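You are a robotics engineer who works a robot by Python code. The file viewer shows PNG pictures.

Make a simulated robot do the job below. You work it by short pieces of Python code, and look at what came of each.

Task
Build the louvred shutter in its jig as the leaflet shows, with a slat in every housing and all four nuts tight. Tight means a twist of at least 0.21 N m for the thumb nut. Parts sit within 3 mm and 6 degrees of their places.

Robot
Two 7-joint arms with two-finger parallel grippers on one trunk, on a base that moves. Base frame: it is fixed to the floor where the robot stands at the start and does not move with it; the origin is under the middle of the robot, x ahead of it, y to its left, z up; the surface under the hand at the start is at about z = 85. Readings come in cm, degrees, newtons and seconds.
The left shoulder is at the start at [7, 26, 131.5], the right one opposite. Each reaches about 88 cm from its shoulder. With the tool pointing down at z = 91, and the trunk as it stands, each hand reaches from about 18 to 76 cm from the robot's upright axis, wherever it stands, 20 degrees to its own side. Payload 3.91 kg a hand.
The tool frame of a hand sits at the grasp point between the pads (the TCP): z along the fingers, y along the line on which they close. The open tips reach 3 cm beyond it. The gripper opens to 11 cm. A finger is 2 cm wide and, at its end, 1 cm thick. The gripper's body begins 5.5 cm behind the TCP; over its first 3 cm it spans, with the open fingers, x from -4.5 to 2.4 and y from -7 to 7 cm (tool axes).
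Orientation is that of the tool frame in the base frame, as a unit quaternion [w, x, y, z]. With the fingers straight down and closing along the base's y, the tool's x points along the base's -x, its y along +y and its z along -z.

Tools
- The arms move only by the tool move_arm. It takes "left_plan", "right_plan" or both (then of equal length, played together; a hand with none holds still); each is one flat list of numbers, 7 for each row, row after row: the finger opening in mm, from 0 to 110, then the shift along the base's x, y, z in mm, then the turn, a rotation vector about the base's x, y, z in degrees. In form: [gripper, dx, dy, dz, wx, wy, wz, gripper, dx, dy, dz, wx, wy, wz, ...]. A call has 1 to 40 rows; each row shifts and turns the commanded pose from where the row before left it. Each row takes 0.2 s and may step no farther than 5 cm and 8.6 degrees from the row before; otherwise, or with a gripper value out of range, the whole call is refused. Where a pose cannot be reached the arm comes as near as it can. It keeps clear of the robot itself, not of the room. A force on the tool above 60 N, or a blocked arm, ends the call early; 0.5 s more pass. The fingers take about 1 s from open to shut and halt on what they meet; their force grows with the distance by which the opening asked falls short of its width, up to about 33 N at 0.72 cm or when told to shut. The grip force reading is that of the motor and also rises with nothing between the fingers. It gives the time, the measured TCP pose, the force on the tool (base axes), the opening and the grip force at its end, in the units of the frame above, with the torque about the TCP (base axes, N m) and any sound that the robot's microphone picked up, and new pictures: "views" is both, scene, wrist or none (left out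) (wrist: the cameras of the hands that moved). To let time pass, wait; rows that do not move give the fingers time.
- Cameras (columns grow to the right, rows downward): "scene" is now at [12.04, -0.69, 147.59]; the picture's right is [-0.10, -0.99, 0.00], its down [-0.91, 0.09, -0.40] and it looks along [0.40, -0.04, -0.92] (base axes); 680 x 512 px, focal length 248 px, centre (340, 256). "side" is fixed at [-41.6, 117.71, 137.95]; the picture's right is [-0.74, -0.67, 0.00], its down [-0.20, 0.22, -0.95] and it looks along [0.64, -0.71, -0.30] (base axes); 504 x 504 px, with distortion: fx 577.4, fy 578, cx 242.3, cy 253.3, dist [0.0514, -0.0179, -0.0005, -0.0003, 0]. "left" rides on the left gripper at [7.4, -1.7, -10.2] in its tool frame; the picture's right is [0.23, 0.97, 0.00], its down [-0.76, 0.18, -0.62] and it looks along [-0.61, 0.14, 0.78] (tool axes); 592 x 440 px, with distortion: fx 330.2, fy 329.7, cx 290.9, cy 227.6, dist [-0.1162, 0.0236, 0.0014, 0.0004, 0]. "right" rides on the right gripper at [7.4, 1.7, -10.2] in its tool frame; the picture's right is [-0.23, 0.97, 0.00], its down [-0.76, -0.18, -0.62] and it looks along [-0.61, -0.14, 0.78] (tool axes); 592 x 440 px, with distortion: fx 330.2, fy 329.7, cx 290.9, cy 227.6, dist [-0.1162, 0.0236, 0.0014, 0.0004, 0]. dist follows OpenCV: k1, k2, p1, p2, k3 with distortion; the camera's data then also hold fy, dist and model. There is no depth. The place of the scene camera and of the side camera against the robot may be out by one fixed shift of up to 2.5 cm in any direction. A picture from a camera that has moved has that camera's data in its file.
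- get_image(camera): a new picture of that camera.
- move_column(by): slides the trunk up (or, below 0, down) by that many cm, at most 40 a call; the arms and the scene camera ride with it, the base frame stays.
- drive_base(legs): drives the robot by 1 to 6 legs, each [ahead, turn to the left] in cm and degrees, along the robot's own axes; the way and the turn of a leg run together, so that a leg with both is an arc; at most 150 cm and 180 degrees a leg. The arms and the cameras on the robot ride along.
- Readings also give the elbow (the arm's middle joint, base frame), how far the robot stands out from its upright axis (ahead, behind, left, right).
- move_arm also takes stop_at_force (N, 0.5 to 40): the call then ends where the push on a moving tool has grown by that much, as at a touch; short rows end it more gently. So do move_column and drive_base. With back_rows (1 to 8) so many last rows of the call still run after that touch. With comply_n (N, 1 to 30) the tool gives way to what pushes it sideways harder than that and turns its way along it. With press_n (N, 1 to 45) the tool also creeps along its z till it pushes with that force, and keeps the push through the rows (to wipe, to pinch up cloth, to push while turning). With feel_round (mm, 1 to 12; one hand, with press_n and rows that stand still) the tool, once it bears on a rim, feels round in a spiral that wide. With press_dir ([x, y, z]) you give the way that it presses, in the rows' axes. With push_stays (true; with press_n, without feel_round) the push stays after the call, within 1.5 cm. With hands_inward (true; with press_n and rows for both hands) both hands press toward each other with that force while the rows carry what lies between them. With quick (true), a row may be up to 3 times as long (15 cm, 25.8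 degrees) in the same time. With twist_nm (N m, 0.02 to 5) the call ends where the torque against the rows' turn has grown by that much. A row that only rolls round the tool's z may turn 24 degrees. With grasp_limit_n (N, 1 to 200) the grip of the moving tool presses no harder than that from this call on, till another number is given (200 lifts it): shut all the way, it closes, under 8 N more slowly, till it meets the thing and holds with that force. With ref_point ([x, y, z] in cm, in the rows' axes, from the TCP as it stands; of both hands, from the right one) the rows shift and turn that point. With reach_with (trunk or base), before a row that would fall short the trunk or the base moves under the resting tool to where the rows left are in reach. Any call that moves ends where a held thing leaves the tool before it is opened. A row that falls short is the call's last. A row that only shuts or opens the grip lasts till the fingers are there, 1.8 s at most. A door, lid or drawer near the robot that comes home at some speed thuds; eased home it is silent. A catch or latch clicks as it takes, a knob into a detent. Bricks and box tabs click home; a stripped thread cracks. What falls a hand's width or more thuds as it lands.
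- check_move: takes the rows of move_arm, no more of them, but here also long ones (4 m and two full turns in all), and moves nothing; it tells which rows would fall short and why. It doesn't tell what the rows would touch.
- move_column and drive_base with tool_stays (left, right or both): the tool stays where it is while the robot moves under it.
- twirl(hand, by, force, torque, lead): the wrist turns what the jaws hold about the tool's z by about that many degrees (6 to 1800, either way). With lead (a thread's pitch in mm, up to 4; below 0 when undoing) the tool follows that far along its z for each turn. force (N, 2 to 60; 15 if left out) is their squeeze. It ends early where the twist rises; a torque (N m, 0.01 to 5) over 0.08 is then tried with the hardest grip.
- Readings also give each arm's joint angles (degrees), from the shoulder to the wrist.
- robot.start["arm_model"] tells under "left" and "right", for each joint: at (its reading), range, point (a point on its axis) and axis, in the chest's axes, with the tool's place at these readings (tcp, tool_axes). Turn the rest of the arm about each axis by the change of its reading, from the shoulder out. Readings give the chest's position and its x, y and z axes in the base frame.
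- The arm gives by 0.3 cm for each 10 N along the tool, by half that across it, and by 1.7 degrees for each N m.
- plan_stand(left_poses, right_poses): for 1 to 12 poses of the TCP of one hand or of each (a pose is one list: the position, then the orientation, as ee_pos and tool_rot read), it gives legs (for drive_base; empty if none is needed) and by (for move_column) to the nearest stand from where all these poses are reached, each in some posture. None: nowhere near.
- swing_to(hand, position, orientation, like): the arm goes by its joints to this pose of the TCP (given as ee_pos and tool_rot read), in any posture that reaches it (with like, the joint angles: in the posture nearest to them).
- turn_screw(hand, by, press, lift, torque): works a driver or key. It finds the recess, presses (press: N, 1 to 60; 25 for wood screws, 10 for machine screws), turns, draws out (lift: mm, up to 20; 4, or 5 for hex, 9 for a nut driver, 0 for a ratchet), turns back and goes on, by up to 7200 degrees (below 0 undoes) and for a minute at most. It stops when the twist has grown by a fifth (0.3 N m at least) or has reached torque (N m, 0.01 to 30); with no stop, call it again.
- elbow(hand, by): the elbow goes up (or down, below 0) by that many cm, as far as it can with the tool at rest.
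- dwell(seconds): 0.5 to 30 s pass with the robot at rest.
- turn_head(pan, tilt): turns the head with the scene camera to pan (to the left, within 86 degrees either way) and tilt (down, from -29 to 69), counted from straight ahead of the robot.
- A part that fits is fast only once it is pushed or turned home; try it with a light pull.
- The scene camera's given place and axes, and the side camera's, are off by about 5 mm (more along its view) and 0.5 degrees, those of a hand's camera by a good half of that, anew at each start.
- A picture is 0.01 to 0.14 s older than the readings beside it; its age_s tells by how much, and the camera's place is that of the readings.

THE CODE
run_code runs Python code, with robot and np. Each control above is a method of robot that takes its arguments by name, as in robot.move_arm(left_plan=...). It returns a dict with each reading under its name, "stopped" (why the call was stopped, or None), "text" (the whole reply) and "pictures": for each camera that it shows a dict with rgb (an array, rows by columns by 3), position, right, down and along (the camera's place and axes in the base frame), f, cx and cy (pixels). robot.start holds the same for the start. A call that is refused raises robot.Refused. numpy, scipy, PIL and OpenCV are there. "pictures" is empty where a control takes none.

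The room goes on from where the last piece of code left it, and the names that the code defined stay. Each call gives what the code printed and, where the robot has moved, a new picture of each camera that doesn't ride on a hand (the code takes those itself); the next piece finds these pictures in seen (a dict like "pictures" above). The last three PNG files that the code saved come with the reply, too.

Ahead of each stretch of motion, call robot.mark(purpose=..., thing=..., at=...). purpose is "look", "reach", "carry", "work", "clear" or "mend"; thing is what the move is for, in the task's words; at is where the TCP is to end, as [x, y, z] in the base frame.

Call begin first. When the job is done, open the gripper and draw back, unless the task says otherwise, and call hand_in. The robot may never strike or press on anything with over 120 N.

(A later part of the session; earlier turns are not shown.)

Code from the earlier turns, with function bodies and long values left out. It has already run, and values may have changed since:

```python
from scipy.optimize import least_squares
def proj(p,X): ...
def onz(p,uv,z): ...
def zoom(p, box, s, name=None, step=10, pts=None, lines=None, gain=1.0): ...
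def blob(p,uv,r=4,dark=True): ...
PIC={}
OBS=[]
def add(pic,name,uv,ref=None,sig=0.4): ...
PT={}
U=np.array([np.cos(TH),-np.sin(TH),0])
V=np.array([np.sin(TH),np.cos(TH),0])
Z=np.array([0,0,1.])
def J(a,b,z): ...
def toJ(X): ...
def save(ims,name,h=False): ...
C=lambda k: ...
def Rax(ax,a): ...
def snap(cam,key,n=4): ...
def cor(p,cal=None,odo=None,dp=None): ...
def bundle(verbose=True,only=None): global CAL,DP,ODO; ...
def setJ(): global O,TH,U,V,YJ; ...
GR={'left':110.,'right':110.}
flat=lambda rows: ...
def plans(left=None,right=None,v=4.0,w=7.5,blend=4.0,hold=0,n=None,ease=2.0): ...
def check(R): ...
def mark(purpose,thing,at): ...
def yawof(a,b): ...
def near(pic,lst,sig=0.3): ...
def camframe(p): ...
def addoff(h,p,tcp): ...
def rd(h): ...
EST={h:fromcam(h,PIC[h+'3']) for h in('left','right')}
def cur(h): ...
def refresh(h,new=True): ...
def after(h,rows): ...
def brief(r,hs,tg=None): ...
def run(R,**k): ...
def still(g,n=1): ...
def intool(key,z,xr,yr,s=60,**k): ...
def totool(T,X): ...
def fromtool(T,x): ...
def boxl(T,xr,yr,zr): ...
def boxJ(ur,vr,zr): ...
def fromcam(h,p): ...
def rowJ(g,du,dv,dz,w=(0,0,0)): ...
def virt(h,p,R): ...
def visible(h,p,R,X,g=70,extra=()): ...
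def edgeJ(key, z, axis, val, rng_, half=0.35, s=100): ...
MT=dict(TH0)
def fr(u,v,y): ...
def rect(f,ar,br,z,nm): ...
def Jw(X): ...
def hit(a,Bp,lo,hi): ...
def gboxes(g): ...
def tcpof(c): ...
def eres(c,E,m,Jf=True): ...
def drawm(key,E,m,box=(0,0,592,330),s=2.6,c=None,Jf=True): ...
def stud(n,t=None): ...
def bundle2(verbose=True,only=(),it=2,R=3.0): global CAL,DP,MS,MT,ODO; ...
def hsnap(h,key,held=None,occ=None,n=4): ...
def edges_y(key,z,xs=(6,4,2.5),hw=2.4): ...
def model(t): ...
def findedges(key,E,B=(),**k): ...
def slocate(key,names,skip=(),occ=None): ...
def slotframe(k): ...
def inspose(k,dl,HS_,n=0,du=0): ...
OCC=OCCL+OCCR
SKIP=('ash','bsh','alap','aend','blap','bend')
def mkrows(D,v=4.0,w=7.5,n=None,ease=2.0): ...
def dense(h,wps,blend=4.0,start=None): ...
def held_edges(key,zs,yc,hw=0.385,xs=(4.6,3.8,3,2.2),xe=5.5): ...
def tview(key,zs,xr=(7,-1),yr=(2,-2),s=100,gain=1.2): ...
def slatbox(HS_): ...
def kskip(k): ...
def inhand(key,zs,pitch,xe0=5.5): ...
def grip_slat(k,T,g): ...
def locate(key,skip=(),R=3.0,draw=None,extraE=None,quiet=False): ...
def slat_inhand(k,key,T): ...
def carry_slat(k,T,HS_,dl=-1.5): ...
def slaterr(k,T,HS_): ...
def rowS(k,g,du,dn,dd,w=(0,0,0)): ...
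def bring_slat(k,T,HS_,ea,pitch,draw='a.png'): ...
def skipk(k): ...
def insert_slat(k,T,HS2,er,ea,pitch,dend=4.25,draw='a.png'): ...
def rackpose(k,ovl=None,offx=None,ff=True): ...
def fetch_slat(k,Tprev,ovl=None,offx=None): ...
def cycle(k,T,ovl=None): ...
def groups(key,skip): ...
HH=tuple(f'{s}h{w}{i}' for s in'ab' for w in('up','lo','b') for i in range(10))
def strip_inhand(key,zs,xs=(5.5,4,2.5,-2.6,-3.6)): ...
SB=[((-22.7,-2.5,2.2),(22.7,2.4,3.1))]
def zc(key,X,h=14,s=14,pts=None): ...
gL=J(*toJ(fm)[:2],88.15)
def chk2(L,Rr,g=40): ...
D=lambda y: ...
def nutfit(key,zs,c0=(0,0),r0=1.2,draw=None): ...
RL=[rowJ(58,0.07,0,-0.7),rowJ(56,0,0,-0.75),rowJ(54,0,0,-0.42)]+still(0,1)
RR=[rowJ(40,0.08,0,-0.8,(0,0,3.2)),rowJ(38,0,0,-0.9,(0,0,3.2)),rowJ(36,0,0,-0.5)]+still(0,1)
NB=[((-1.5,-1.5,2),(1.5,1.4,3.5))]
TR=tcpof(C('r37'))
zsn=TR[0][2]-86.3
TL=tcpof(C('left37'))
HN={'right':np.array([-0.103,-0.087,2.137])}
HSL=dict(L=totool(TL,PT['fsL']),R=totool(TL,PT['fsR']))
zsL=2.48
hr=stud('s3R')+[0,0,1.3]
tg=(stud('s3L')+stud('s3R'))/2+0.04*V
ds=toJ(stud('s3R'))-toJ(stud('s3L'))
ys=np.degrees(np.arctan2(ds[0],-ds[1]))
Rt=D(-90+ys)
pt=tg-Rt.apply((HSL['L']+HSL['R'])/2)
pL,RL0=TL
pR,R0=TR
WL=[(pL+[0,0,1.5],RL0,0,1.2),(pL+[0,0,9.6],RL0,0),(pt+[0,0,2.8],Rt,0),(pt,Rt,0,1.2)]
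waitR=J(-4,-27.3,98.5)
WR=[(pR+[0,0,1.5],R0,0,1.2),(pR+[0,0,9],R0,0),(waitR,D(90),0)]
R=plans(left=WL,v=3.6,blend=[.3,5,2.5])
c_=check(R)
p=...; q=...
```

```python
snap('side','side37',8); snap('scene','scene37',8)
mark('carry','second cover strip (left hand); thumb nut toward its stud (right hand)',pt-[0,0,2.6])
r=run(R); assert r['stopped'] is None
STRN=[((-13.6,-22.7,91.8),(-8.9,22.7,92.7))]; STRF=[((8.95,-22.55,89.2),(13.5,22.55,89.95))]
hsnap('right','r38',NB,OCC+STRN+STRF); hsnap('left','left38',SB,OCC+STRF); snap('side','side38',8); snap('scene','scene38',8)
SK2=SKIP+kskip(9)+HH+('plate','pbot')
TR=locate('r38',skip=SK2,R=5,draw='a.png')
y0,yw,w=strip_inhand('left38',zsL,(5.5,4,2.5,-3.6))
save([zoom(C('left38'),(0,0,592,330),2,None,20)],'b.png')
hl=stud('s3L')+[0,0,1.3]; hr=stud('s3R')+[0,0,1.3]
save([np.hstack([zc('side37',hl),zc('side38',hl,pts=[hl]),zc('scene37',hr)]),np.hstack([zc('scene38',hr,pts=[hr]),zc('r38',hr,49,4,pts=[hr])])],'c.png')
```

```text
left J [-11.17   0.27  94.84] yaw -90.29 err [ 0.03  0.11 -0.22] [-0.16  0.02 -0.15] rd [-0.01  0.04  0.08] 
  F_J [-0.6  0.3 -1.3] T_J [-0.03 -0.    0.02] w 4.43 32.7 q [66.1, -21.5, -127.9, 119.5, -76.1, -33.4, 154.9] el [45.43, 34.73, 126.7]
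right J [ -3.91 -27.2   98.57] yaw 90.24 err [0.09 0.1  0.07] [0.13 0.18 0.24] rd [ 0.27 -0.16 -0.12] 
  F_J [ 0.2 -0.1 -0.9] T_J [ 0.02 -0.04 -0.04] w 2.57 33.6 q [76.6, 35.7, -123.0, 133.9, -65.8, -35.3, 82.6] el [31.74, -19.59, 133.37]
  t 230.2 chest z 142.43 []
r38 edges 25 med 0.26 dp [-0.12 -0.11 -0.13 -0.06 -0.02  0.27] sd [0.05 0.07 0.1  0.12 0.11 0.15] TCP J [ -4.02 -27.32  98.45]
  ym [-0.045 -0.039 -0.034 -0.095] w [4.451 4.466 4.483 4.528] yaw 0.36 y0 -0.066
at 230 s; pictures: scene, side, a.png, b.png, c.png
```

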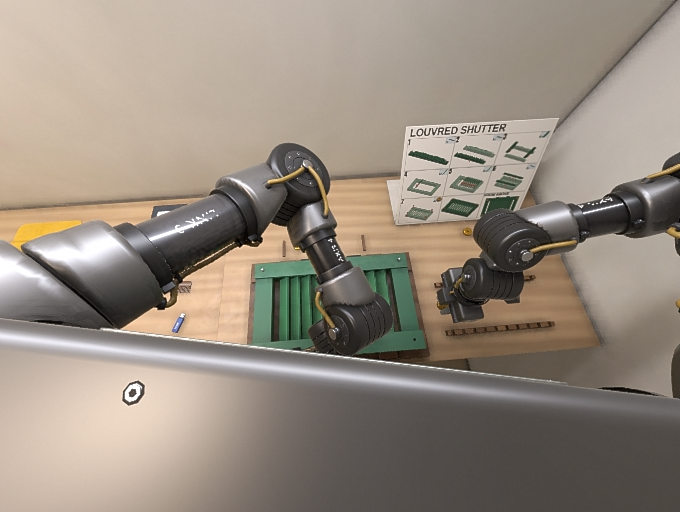

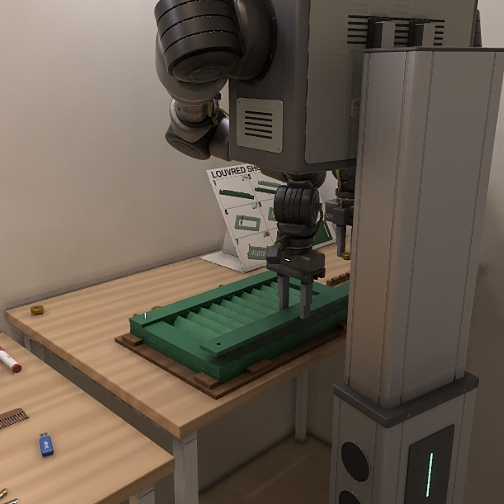

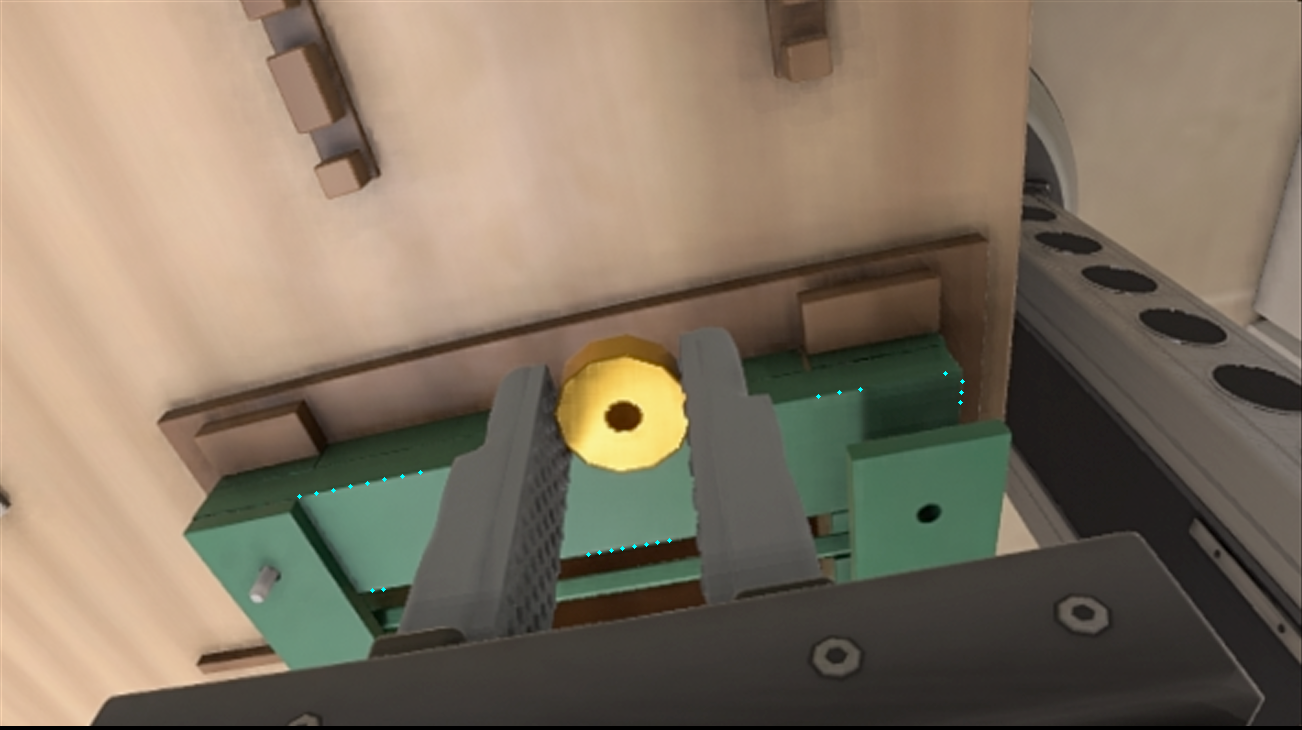

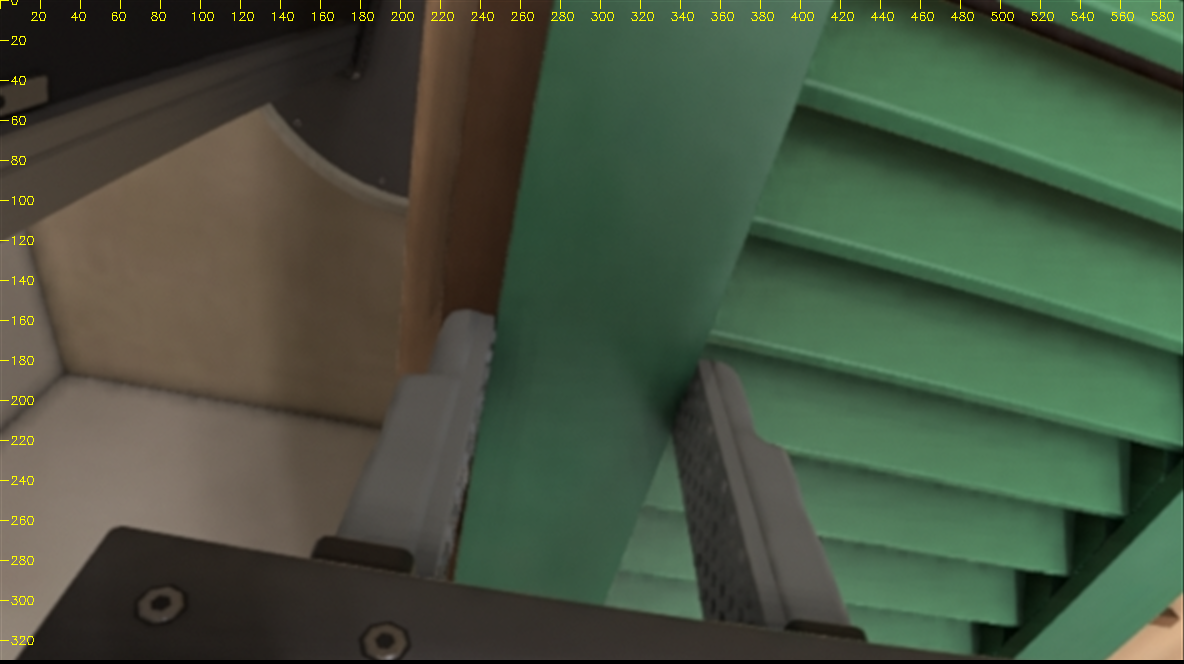

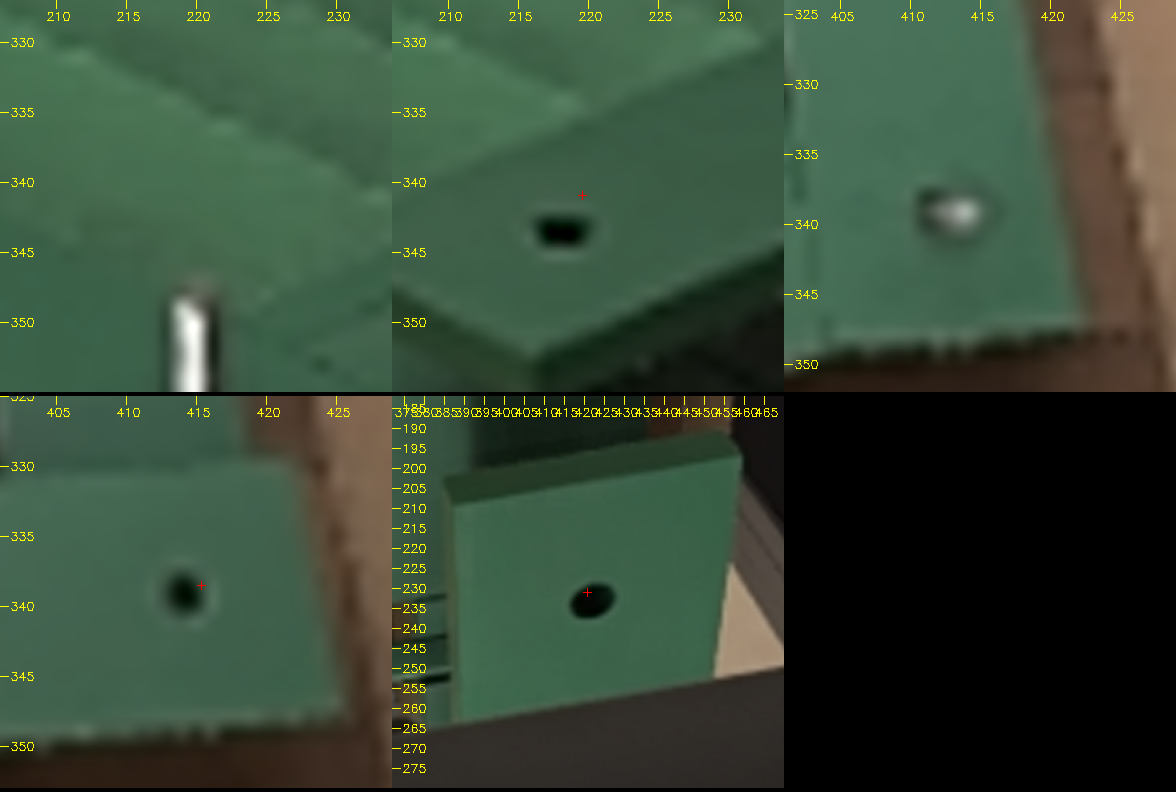

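```python
save([np.hstack([zc('side37',stud('s3L'),14,20,pts=[stud('s3L'),stud('s3L')-[0,0,2.1]]),zc('r38',stud('s1R'),14,20,pts=[stud('s1R')])]),np.hstack([zc('side38',stud('s3L'),14,20,pts=[stud('s3L')]),zc('side37',stud('s1L'),14,20,pts=[stud('s1L')])])],'a.png')
print(proj(C('side37'),stud('s3L')),proj(C('side37'),stud('s3L')-[0,0,2.1]),proj(C('side37'),stud('s1L')),proj(C('r38'),stud('s1R')))
TR=locate('r38',skip=SKIP+kskip(9)+HH,R=4,draw='b.png')
```

```text
[219.67606055 347.67271628] [219.84596507 358.42653342] [145.07808868 311.46841616] [116.11084295 270.89200798]
r38 edges 72 med 0.33 dp [-0.08 -0.18 -0.05 -0.12 -0.04  0.3 ] sd [0.04 0.04 0.03 0.16 0.1  0.1 ] TCP J [ -3.98 -27.39  98.53]
at 230 s; pictures: a.png, b.png
```

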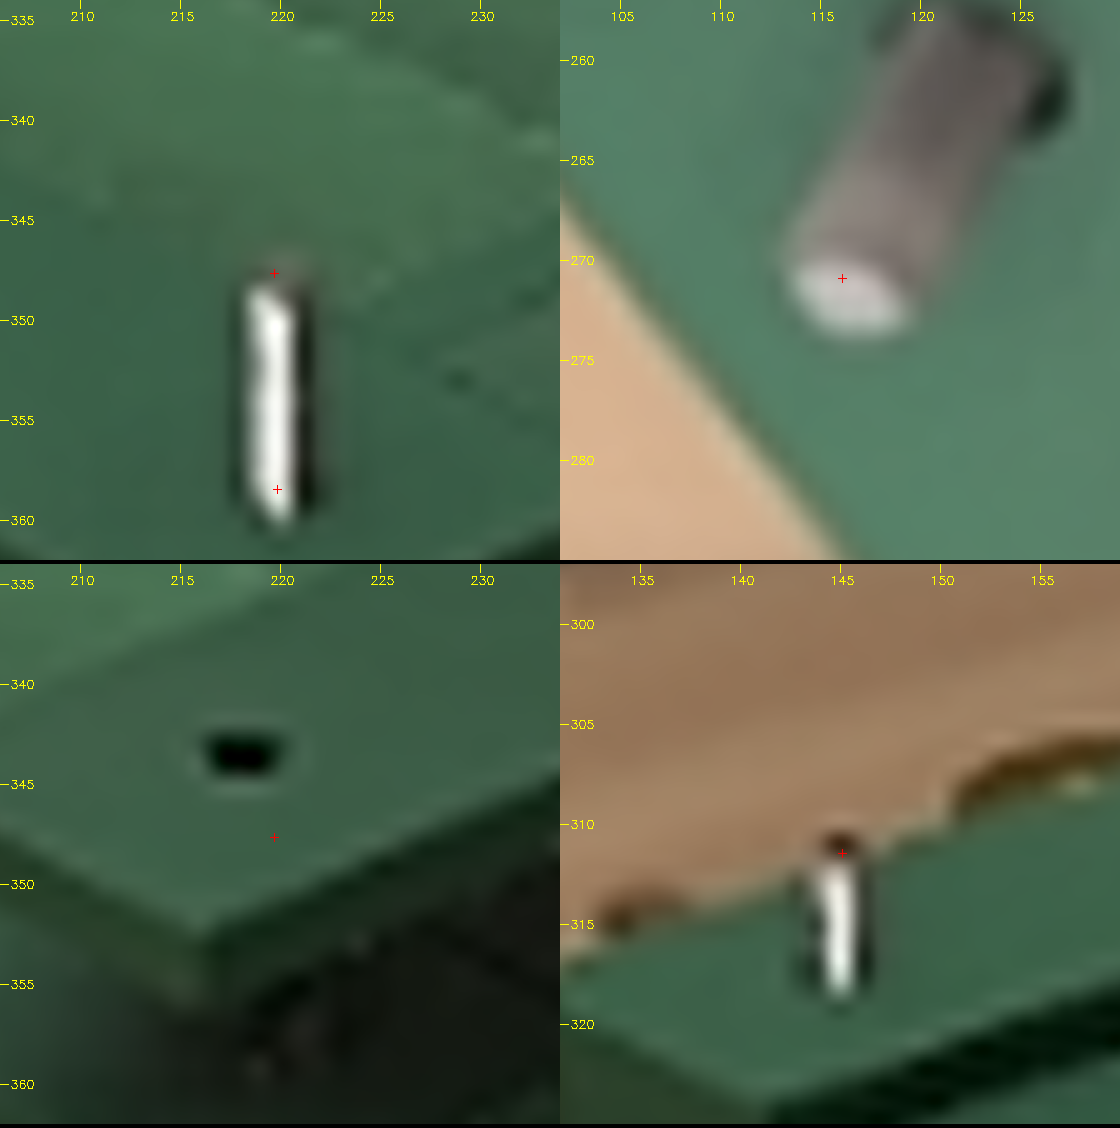

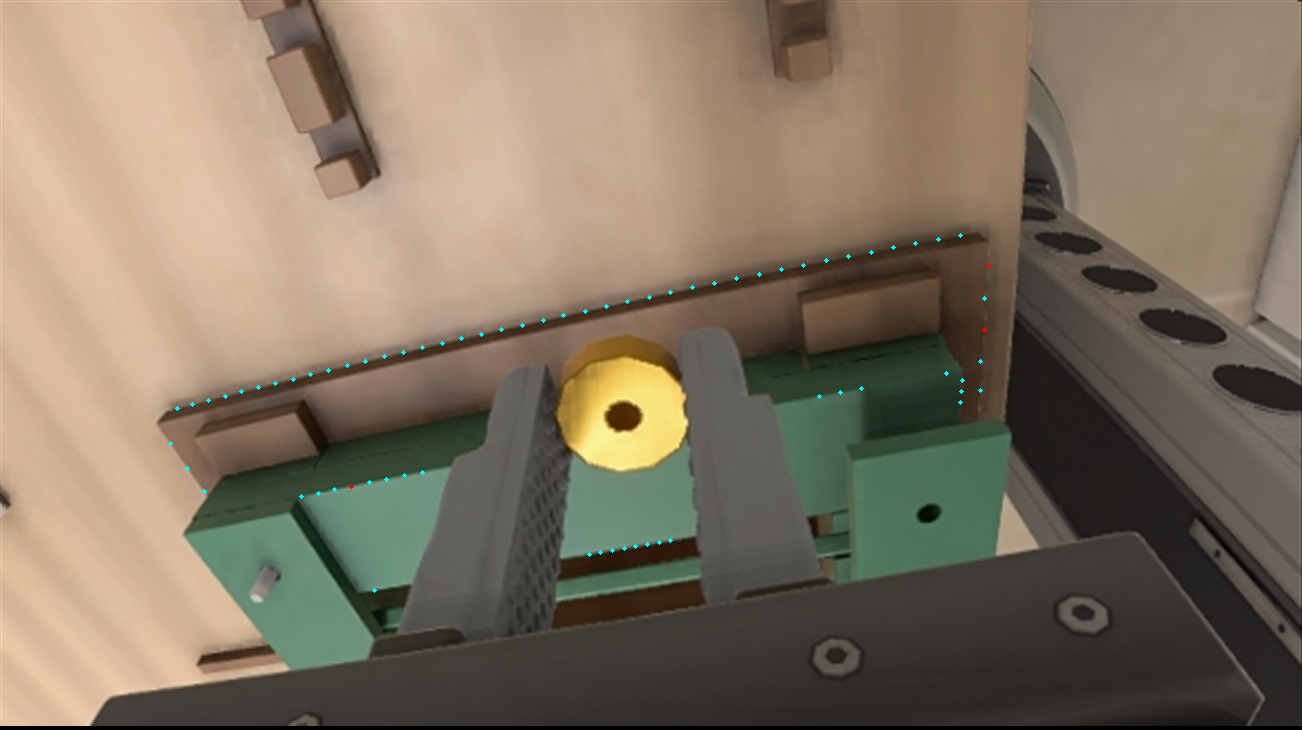

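```python
add('r38','s1R',(116.5,271.9),None,0.4)
TR=locate('r38',skip=SK2,R=4); print(proj(C('r38'),PT['s1R']))
for k_ in('scene37','scene38'): slocate(k_,[],skip=SKIP+kskip(9)+('plate','pbot','a','b'),occ=OCC+STRF+(STRN if k_=='scene38' else [])+([((-16,-8,85),(15,10,130))] if k_=='scene38' else []))
def fitstrip(obs,TLh,HS,sp=0.15):
    def holes(x):
        c=J(x[0],x[1],x[2]); a=Rax(Z,x[3]).apply(Rax(U,x[4]).apply(V*20)); return c+a,c-a
    hL,hR=fromtool(TLh,HS['L']),fromtool(TLh,HS['R']); c0=toJ((hL+hR)/2); d=toJ(hL)-toJ(hR); x0=np.array([*c0,np.degrees(np.arctan2(-d[0],d[1])),np.degrees(d[2]/40)])
    def f(x):
        H=dict(zip('LR',holes(x))); return np.concatenate([(proj(C(k),H[n])-uv)/s for k,n,uv,s in obs]+[(x-x0)/[sp,sp*1.3,sp,0.25,0.4]])
    s=least_squares(f,x0); H=holes(s.x); print('prior',x0.round(2),'fit',s.x.round(2),'sd',np.sqrt(np.diag(np.linalg.inv(s.jac.T@s.jac))).round(2),'res',s.fun.round(1))
    print('holes',toJ(H[0]).round(2),toJ(H[1]).round(2)); return s.x,H
obs=[('r38','R',np.array(blob(PIC['r38'],(422,233),8,True)),0.7),('scene38','R',np.array(blob(PIC['scene38'],(414,339),2,True)),0.3),('side38','L',np.array(blob(PIC['side38'],(218,343.5),3,True))-[0.15,0],0.3)]
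print(obs); TL=tcpof(C('left38')); x,H=fitstrip(obs,TL,HSL)
print('studs',toJ(stud('s3L')).round(2),toJ(stud('s3R')).round(2))
print('scene stud R',toJ(onz(C('scene37'),(413.8,339.1),91.25)).round(2), 'hole ring',toJ(onz(C('scene37'),(411.9,339.2),89.23)).round(2))
```

```text
r38 edges 24 med 0.29 dp [-0.13 -0.1  -0.14 -0.05 -0.02  0.21] sd [0.04 0.04 0.04 0.12 0.11 0.14] TCP J [ -4.03 -27.32  98.44]
[116.43379661 271.52894997]
scene37 84 0.12 [ 0.02  0.01 -0.04  0.02 -0.03 -0.01]
scene38 19 0.03 [ 0.    0.02 -0.01  0.03 -0.    0.01]
[('r38', 'R', array([421.88, 233.33]), 0.7), ('scene38', 'R', array([414.2 , 339.16]), 0.3), ('side38', 'L', array([217.94, 343.52]), 0.3)]
prior [-11.2    0.18  92.36  -0.29  -0.25] fit [-11.27   0.37  92.36  -0.39  -0.38] sd [0.05 0.05 0.04 0.12 0.16] res [-0.1 -0.1  0.2 -0.1  0.1 -0.1 -0.4  1.  -0.  -0.4 -0.3]
holes [-11.13  20.37  92.23] [-11.4  -19.63  92.5 ]
studs [-11.19  20.04  91.32] [-11.28 -19.96  91.32]
scene stud R [-11.28 -19.91  91.25] hole ring [-11.16 -19.98  89.23]
at 230 s; pictures: none, as the robot has not moved
```

```python
mark('carry','second cover strip',pt-[0,0,2.6])
r=run({'left':[rowJ(0,0.02,-0.15,0,(0.15,0,0.1)),rowJ(0,0.01,-0.14,-0.1,(0.12,0,0.1))]},stop_at_force=3)
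def look_strip(i):
    refresh('right',False); hsnap('right',f'r{i}',NB,OCC+STRN+STRF); hsnap('left',f'left{i}',SB,OCC+STRF); snap('side',f'side{i}',8); snap('scene',f'scene{i}',8)
    add(f'r{i}','s1R',blob(PIC[f'r{i}'],(116.5,271.9),4,False),None,0.4); locate(f'r{i}',skip=SK2,R=4)
    slocate(f'scene{i}',[],skip=SKIP+kskip(9)+('plate','pbot','a','b'),occ=OCC+STRF+STRN+[((-16,-8,85),(15,10,130))])
look_strip(39); print(OBS[-1])
hl=J(-11.19,20.08,92.25); hr=J(-11.28,-19.92,92.3)
obs=[('r39','R',np.array(blob(PIC['r39'],proj(C('r39'),hr),9,True)),0.7),('scene39','R',np.array(blob(PIC['scene39'],proj(C('scene39'),hr),2,True)),0.3),('side39','L',np.array(blob(PIC['side39'],proj(C('side39'),hl),3,True))-[0.15,0],0.3)]
print(obs); TL=tcpof(C('left39')); x,H=fitstrip(obs,TL,{k:v-[-0.19,0,0] for k,v in HSL.items()})
```

```text
left J [-11.19  -0.03  94.86] yaw -89.76 err [-0.05 -0.01  0.11] [ 0.25 -0.06  0.32] rd [ 0.01  0.02 -0.07] 
  F_J [ 0.4  0.3 -0.9] T_J [-0.02 -0.01  0.  ] w 4.43 32.7 q [66.1, -21.9, -127.5, 118.7, -76.3, -32.5, 155.1] el [45.38, 34.15, 126.78]
  t 230.9 chest z 142.43 []
r39 edges 26 med 0.17 dp [-0.12 -0.08 -0.16 -0.04  0.04  0.02] sd [0.04 0.03 0.04 0.11 0.1  0.08] TCP J [ -4.   -27.32  98.42]
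scene39 20 0.04 [ 0.    0.02 -0.01  0.05 -0.    0.01]
('r39', 's1R', array([117.2 , 272.49]), 0.4)
[('r39', 'R', array([419.61, 229.5 ]), 0.7), ('scene39', 'R', array([415.07, 337.76]), 0.3), ('side39', 'L', array([219.4 , 342.23]), 0.3)]
prior [-11.22   0.1   92.38   0.24   0.27] fit [-11.21   0.1   92.42   0.08   0.02] sd [0.05 0.05 0.04 0.12 0.16] res [-0.9  0.3  0.1  1.2  0.3 -0.1  0.   0.   0.2 -0.6 -0.6]
holes [-11.24  20.1   92.42] [-11.19 -19.9   92.41]
at 231 s; pictures: scene, side
```

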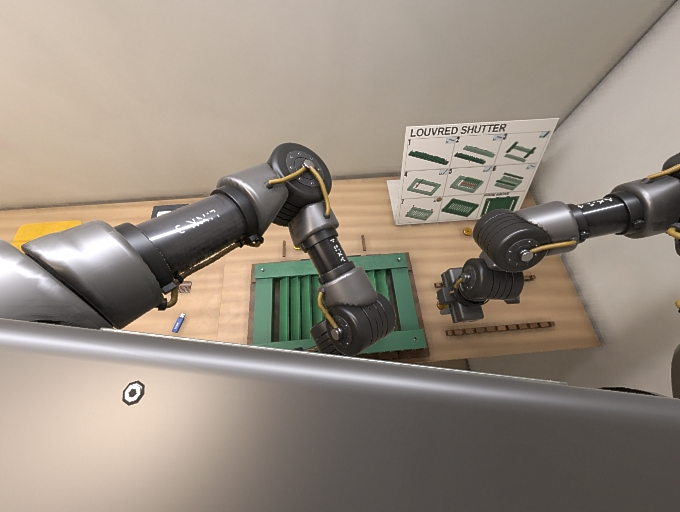

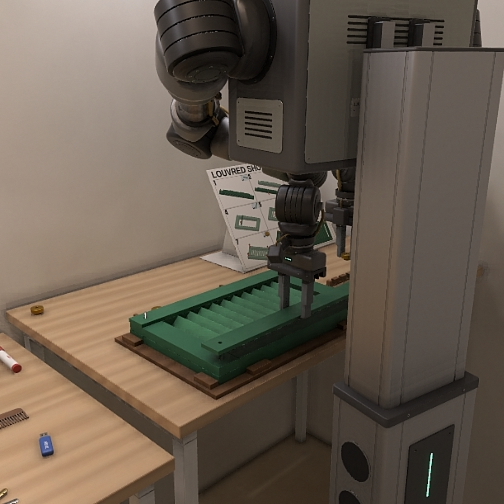

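```python
r=run({'left':[rowJ(0,-0.01,-0.03,-0.25,(0,0,-0.1)),rowJ(0,0,0,-0.25),rowJ(0,0,0,-0.25),rowJ(0,0,0,-0.25)]},stop_at_force=3)
refresh('right',False); hsnap('right','r40',NB,OCC+STRN+STRF); snap('side','side40',8); snap('scene','scene40',8)
hl=stud('s3L'); hr=stud('s3R')
save([np.hstack([zc('side40',hl),zc('scene40',hr),zc('r40',hr,28,7)])],'a.png')
```

```text
left J [-11.03  -0.18  93.99] yaw -89.92 err [ 0.17 -0.12  0.13] [ 0.02 -0.08 -0.06] rd [-0.05  0.11  0.04] 
  F_J [ 0.3  0.  -0.6] T_J [0.01 0.01 0.03] w 4.43 33.0 q [65.1, -21.4, -128.1, 117.0, -75.4, -33.0, 152.8] el [45.45, 34.59, 126.33]
  t 232.1 chest z 142.43 []
at 232 s; pictures: scene, side, a.png
```

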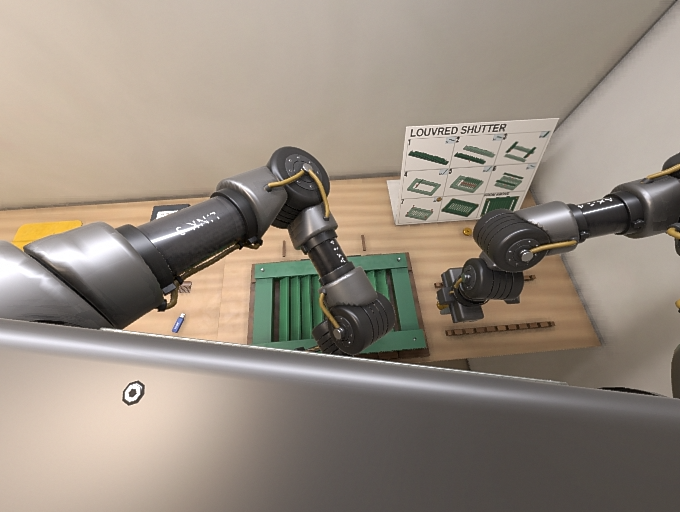

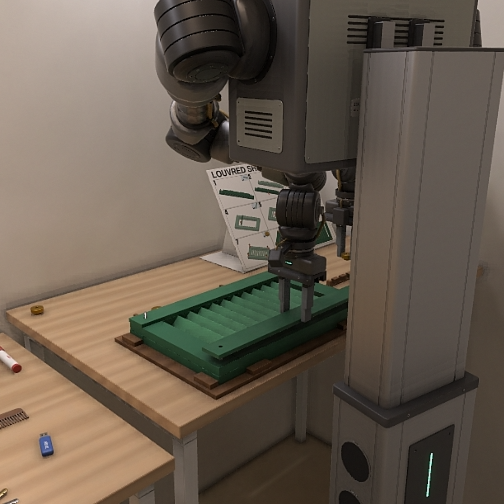

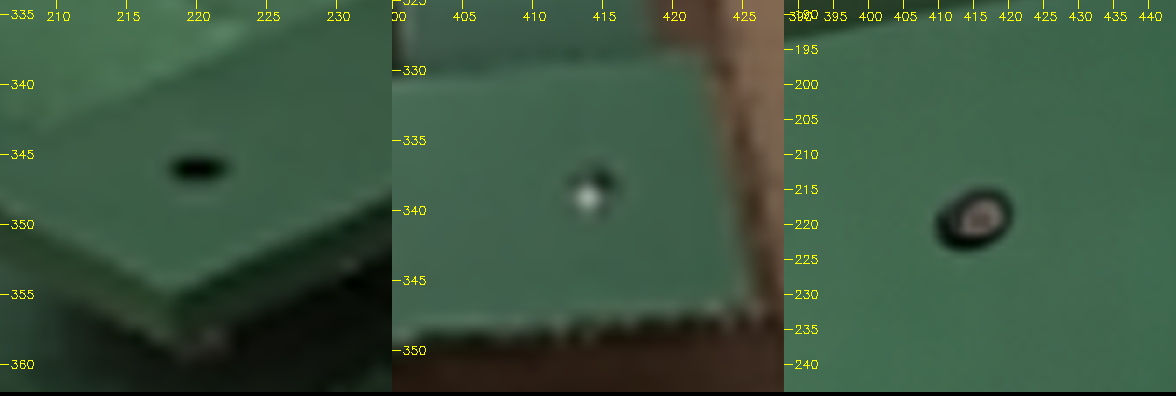

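```python
r=run({'left':[rowJ(0,-0.02,0,-0.4),rowJ(0,0,0,-0.45),rowJ(0,0,0,-0.4),rowJ(0,0,0,-0.3)]},stop_at_force=5)
refresh('right',False); hsnap('right','r41',NB,OCC+STRF); snap('side','side41',8); snap('scene','scene41',8)
hl=stud('s3L')-[0,0,1]; hr=stud('s3R')-[0,0,1]
save([np.hstack([zc('side41',hl,28,7),zc('scene41',hr),zc('r41',hr,49,4)])],'a.png')
```

```text
left J [-11.13  -0.1   92.48] yaw -89.77 err [-0.08  0.09  0.04] [-0.23 -0.02  0.15] rd [-0.1   0.07  0.1 ] 
  F_J [-0.5  1.4  0.4] T_J [-0.12  0.02 -0.02] w 4.43 32.6 q [63.3, -20.5, -129.4, 114.6, -73.9, -34.6, 150.0] el [44.96, 35.47, 124.8]
  t 233.8 chest z 142.42 ["stopped in row 4 (left hand): the force on the tool changed by as much as was asked; the commanded pose now lies on the row's line, as far along as the tool got"]
at 234 s; pictures: scene, side, a.png
```

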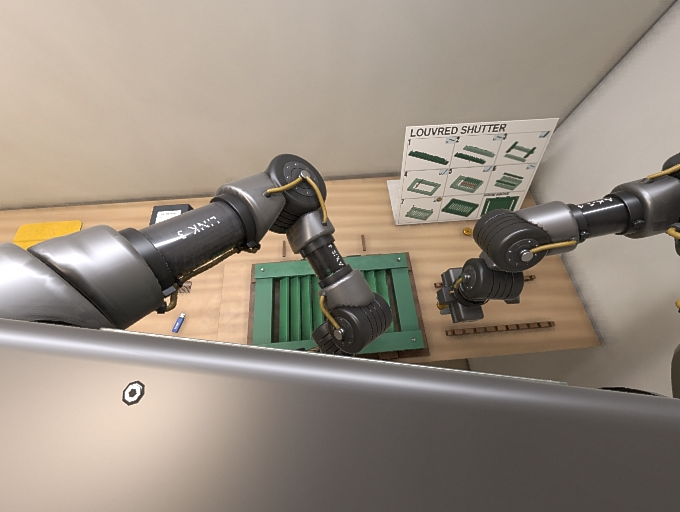

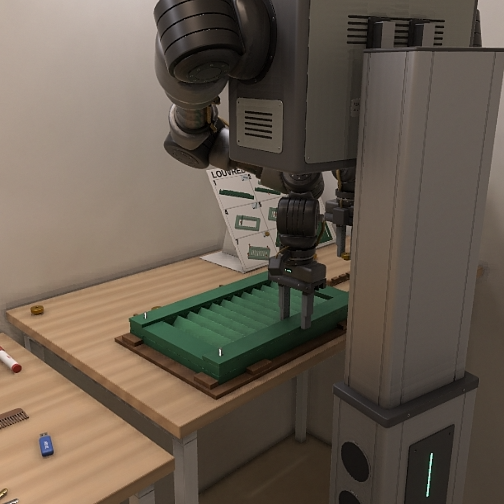

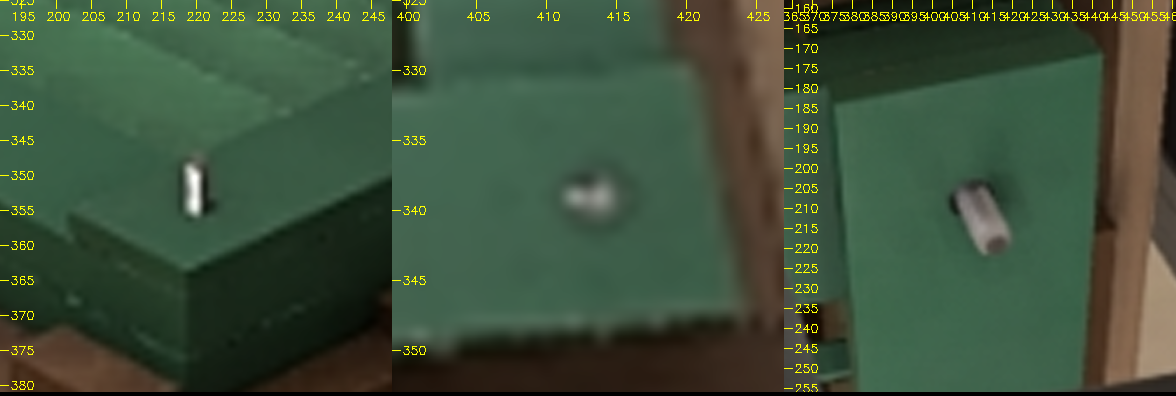

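```python
TR=locate('r41',skip=SK2,R=4)
sR=onz(C('r41'),blob(PIC['r41'],(416,219),3,True),91.33); print('stud tip',toJ(sR).round(2),toJ(stud('s3R')).round(2))
refresh('left',False); pL,RL0=cur('left'); GR['left']=55; GR['right']=0; EST['right']=TR
n2=toJ(PT['N2']); hovL=J(n2[0],n2[1],90.6)
WL=[(pL+[0,0,1.5],RL0,55,1.5),(pL+[0,0,6],RL0,55),(J(15,8.7,98),D(-8),42),(hovL+[0,0,5],D(0),40),(hovL,D(0),40,1.8)]
RL=still(55,3)+plans(left=WL,v=4,blend=[.3,4,4,3])['left']
PT['s3R']=J(-11.25,-19.94,91.33); Rn=D(210); hovR=PT['s3R']-Rn.apply([HN['right'][0],HN['right'][1],0]); hovR[2]=97.7
RR=still(0,4)+plans(right=[(hovR,Rn,0)],n=len(RL)-4)['right']
n=max(len(RL),len(RR)); RL+=still(40,n-len(RL))
R={'left':RL,'right':RR}; c_=check(R); assert 'every row' in c_['text']
mark('carry','thumb nut 1 to the near-right stud (right hand); left hand lets go of the strip and reaches for thumb nut 2',hovR-[0,0,3])
r=run(R); assert r['stopped'] is None
STRS=[((8.95,-22.55,89.2),(13.5,22.55,89.95)),((-13.5,-22.55,89.2),(-8.95,22.55,89.95))]
hsnap('right','r42',NB,OCC+STRS); hsnap('left','left42',None,OCC+STRS)
save([zoom(C('r42'),(0,0,592,330),2,None,20,pts=[PT['s3R']]),zoom(C('left42'),(0,0,592,330),2,None,20,pts=[PT['N2']])],'a.png')
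```

```text
r41 edges 37 med 0.22 dp [ 0.14  0.05 -0.34 -0.02  0.05 -0.18] sd [0.05 0.07 0.1  0.11 0.11 0.14] TCP J [ -3.76 -27.14  98.23]
stud tip [-11.03 -19.77  91.33] [-11.28 -19.96  91.32]
23 rows: left hand would fall short: row 15 (row 15: joint 5, 7 at its end (1 is at the shoulder); short by 2.3 cm and 8.0 degrees; another posture of the arm reaches the last pose; with reach_with the robot looks for a place from which the rows are in reach)
Traceback (most recent call last):
  File "code120", line 10, in <module>
    R={'left':RL,'right':RR}; c_=check(R); assert 'every row' in c_['text']
                                                  ^^^^^^^^^^^^^^^^^^^^^^^^^
AssertionError
at 234 s; pictures: scene, side
```

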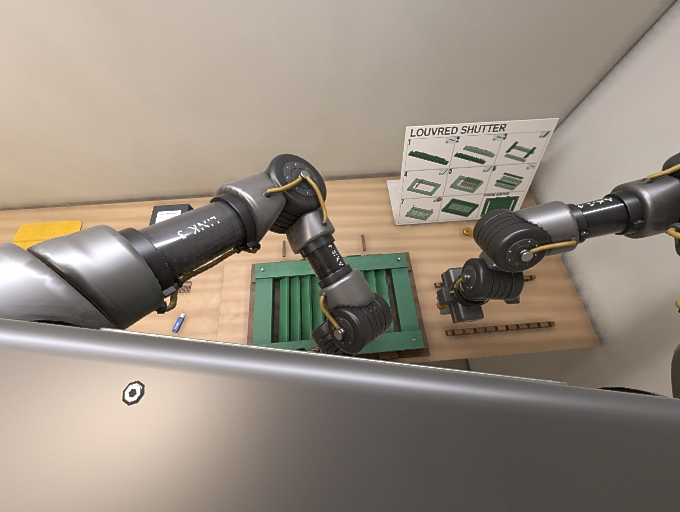

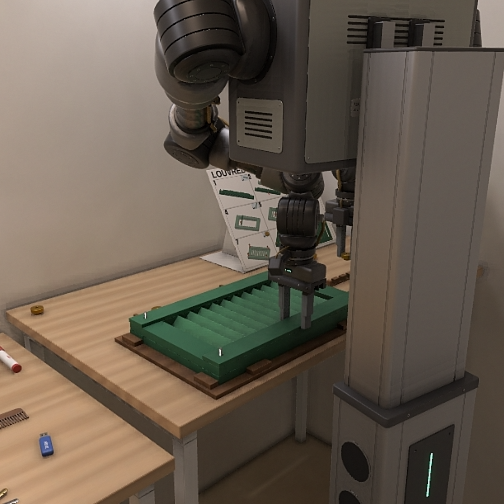

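```python
model_old=model
MT.update(Su=11.22,Sv=0.04,Sy=0.0,Tu=-11.23,Tv=0.05,Ty=-0.05,SZ=89.92,SW=2.24,SLn=22.5)
def model(t):
    E,B=model_old(t); E=[e for e in E if e[0] in('plate','pbot')]; zt=t['ZJ']+t['H']
    for k in'LR':
        f=fr(t[k+'u'],t[k+'v'],t[k+'y']); s=1 if k=='L' else -1; w=t['RW']
        E+=[(k+'o',f(-8.9,s*w,zt),f(8.9,s*w,zt)),(k+'i',f(-8.9,-s*w,zt),f(8.9,-s*w,zt))]
    for k in'ST':
        f=fr(t[k+'u'],t[k+'v'],t[k+'y']); E+=rect(f,(-t['SW'],t['SW']),(-t['SLn'],t['SLn']),t['SZ'],k+'top')
        B.append((f(-t['SW']+.04,-t['SLn']+.04,zt),f(t['SW']-.04,t['SLn']-.04,t['SZ']-.04)))
    return E,B
OCC2=[((-13.4,17.62,85.9),(13.4,22.3,89.2)),((-13.4,-17.62,85.9),(13.4,-22.3,89.2))]
PIC['r41']['occ']=OCC2; add('r41','s1R',blob(PIC['r41'],(116.8,272.2),4,False),None,0.4)
TR=locate('r41',skip=('plate','pbot'),R=4,draw='a.png')
print('stud tip',toJ(onz(C('r41'),blob(PIC['r41'],(416,219),3,True),91.33)).round(2),blob(PIC['r41'],(416,219),3,True))
EST['right']=TR
WL=[(pL+[0,0,1.5],RL0,55,1.5),(pL+[0,0,6],RL0,55),(J(15,8.7,98),D(-90),42),(hovL+[0,0,5],D(-90),40),(hovL,D(-90),40,1.8)]
RL=still(55,3)+plans(left=WL,v=4,blend=[.3,4,4,3])['left']
RR=still(0,3)+plans(right=[(hovR,Rn,0)],n=len(RL)-3,w=8.3)['right']
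n=max(len(RL),len(RR)); RL+=still(40,n-len(RL))
R={'left':RL,'right':RR}; c_=check(R)
```

```text
r41 edges 54 med 0.14 dp [-0.09 -0.05 -0.29 -0.   -0.02  0.18] sd [0.03 0.02 0.03 0.1  0.09 0.09] TCP J [ -3.98 -27.26  98.28]
stud tip [-11.31 -19.89  91.33] (np.float64(416.5), np.float64(220.14))
20 rows: every row is in reach
at 234 s; pictures: scene, side, a.png
```

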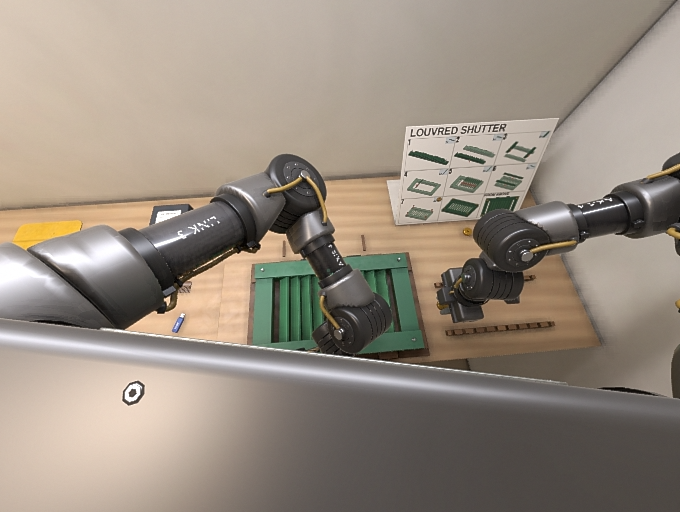

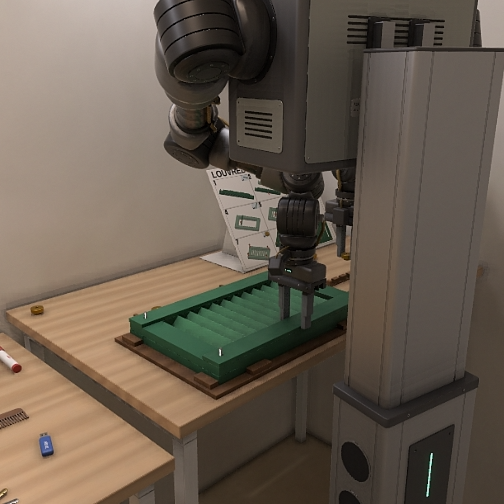

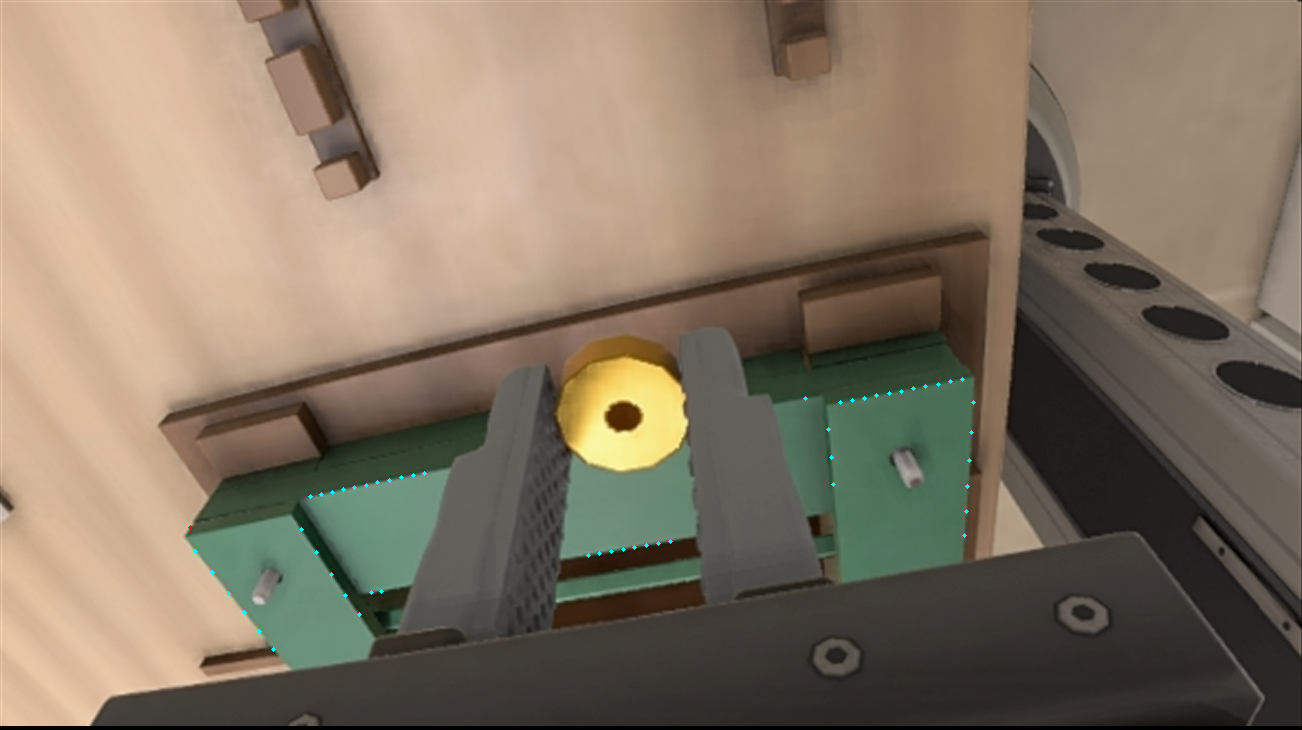

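```python
assert 'every row' in c_['text']
mark('carry','thumb nut 1 to the near-right stud (right hand); left hand lets go of the strip and reaches for thumb nut 2',hovR-[0,0,3])
r=run(R); assert r['stopped'] is None
hsnap('right','r42',NB,OCC2); hsnap('left','left42',None,OCC2)
save([zoom(C('r42'),(0,0,592,330),2,None,20,pts=[PT['s3R']]),zoom(C('left42'),(0,0,592,330),2,None,20,pts=[PT['N2']])],'a.png')
```

```text
left J [20.69 10.43 90.6 ] yaw -90.12 err [ 0.14 -0.02  0.  ] [ 0.02  0.41 -0.12] rd [0.01 0.12 0.03] 
  F_J [ 0.7  0.2 -0.2] T_J [ 0.05 -0.03  0.03] w 4.01 0.1 q [76.1, 16.9, -124.0, 89.8, -51.8, -12.9, 83.1] el [56.45, 56.75, 131.96]
right J [-11.05 -19.82  97.94] yaw -150.35 err [0.07 0.15 0.24] [-0.02  0.09 -0.35] rd [ 0.3  -0.09 -0.03] 
  F_J [-0.2  0.1 -0.6] T_J [-0.    0.02 -0.03] w 2.57 33.3 q [71.6, 9.3, -133.8, 142.3, -74.9, -47.6, 3.2] el [39.82, -5.23, 128.36]
  t 238.3 chest z 142.52 []
at 238 s; pictures: scene, side, a.png
```

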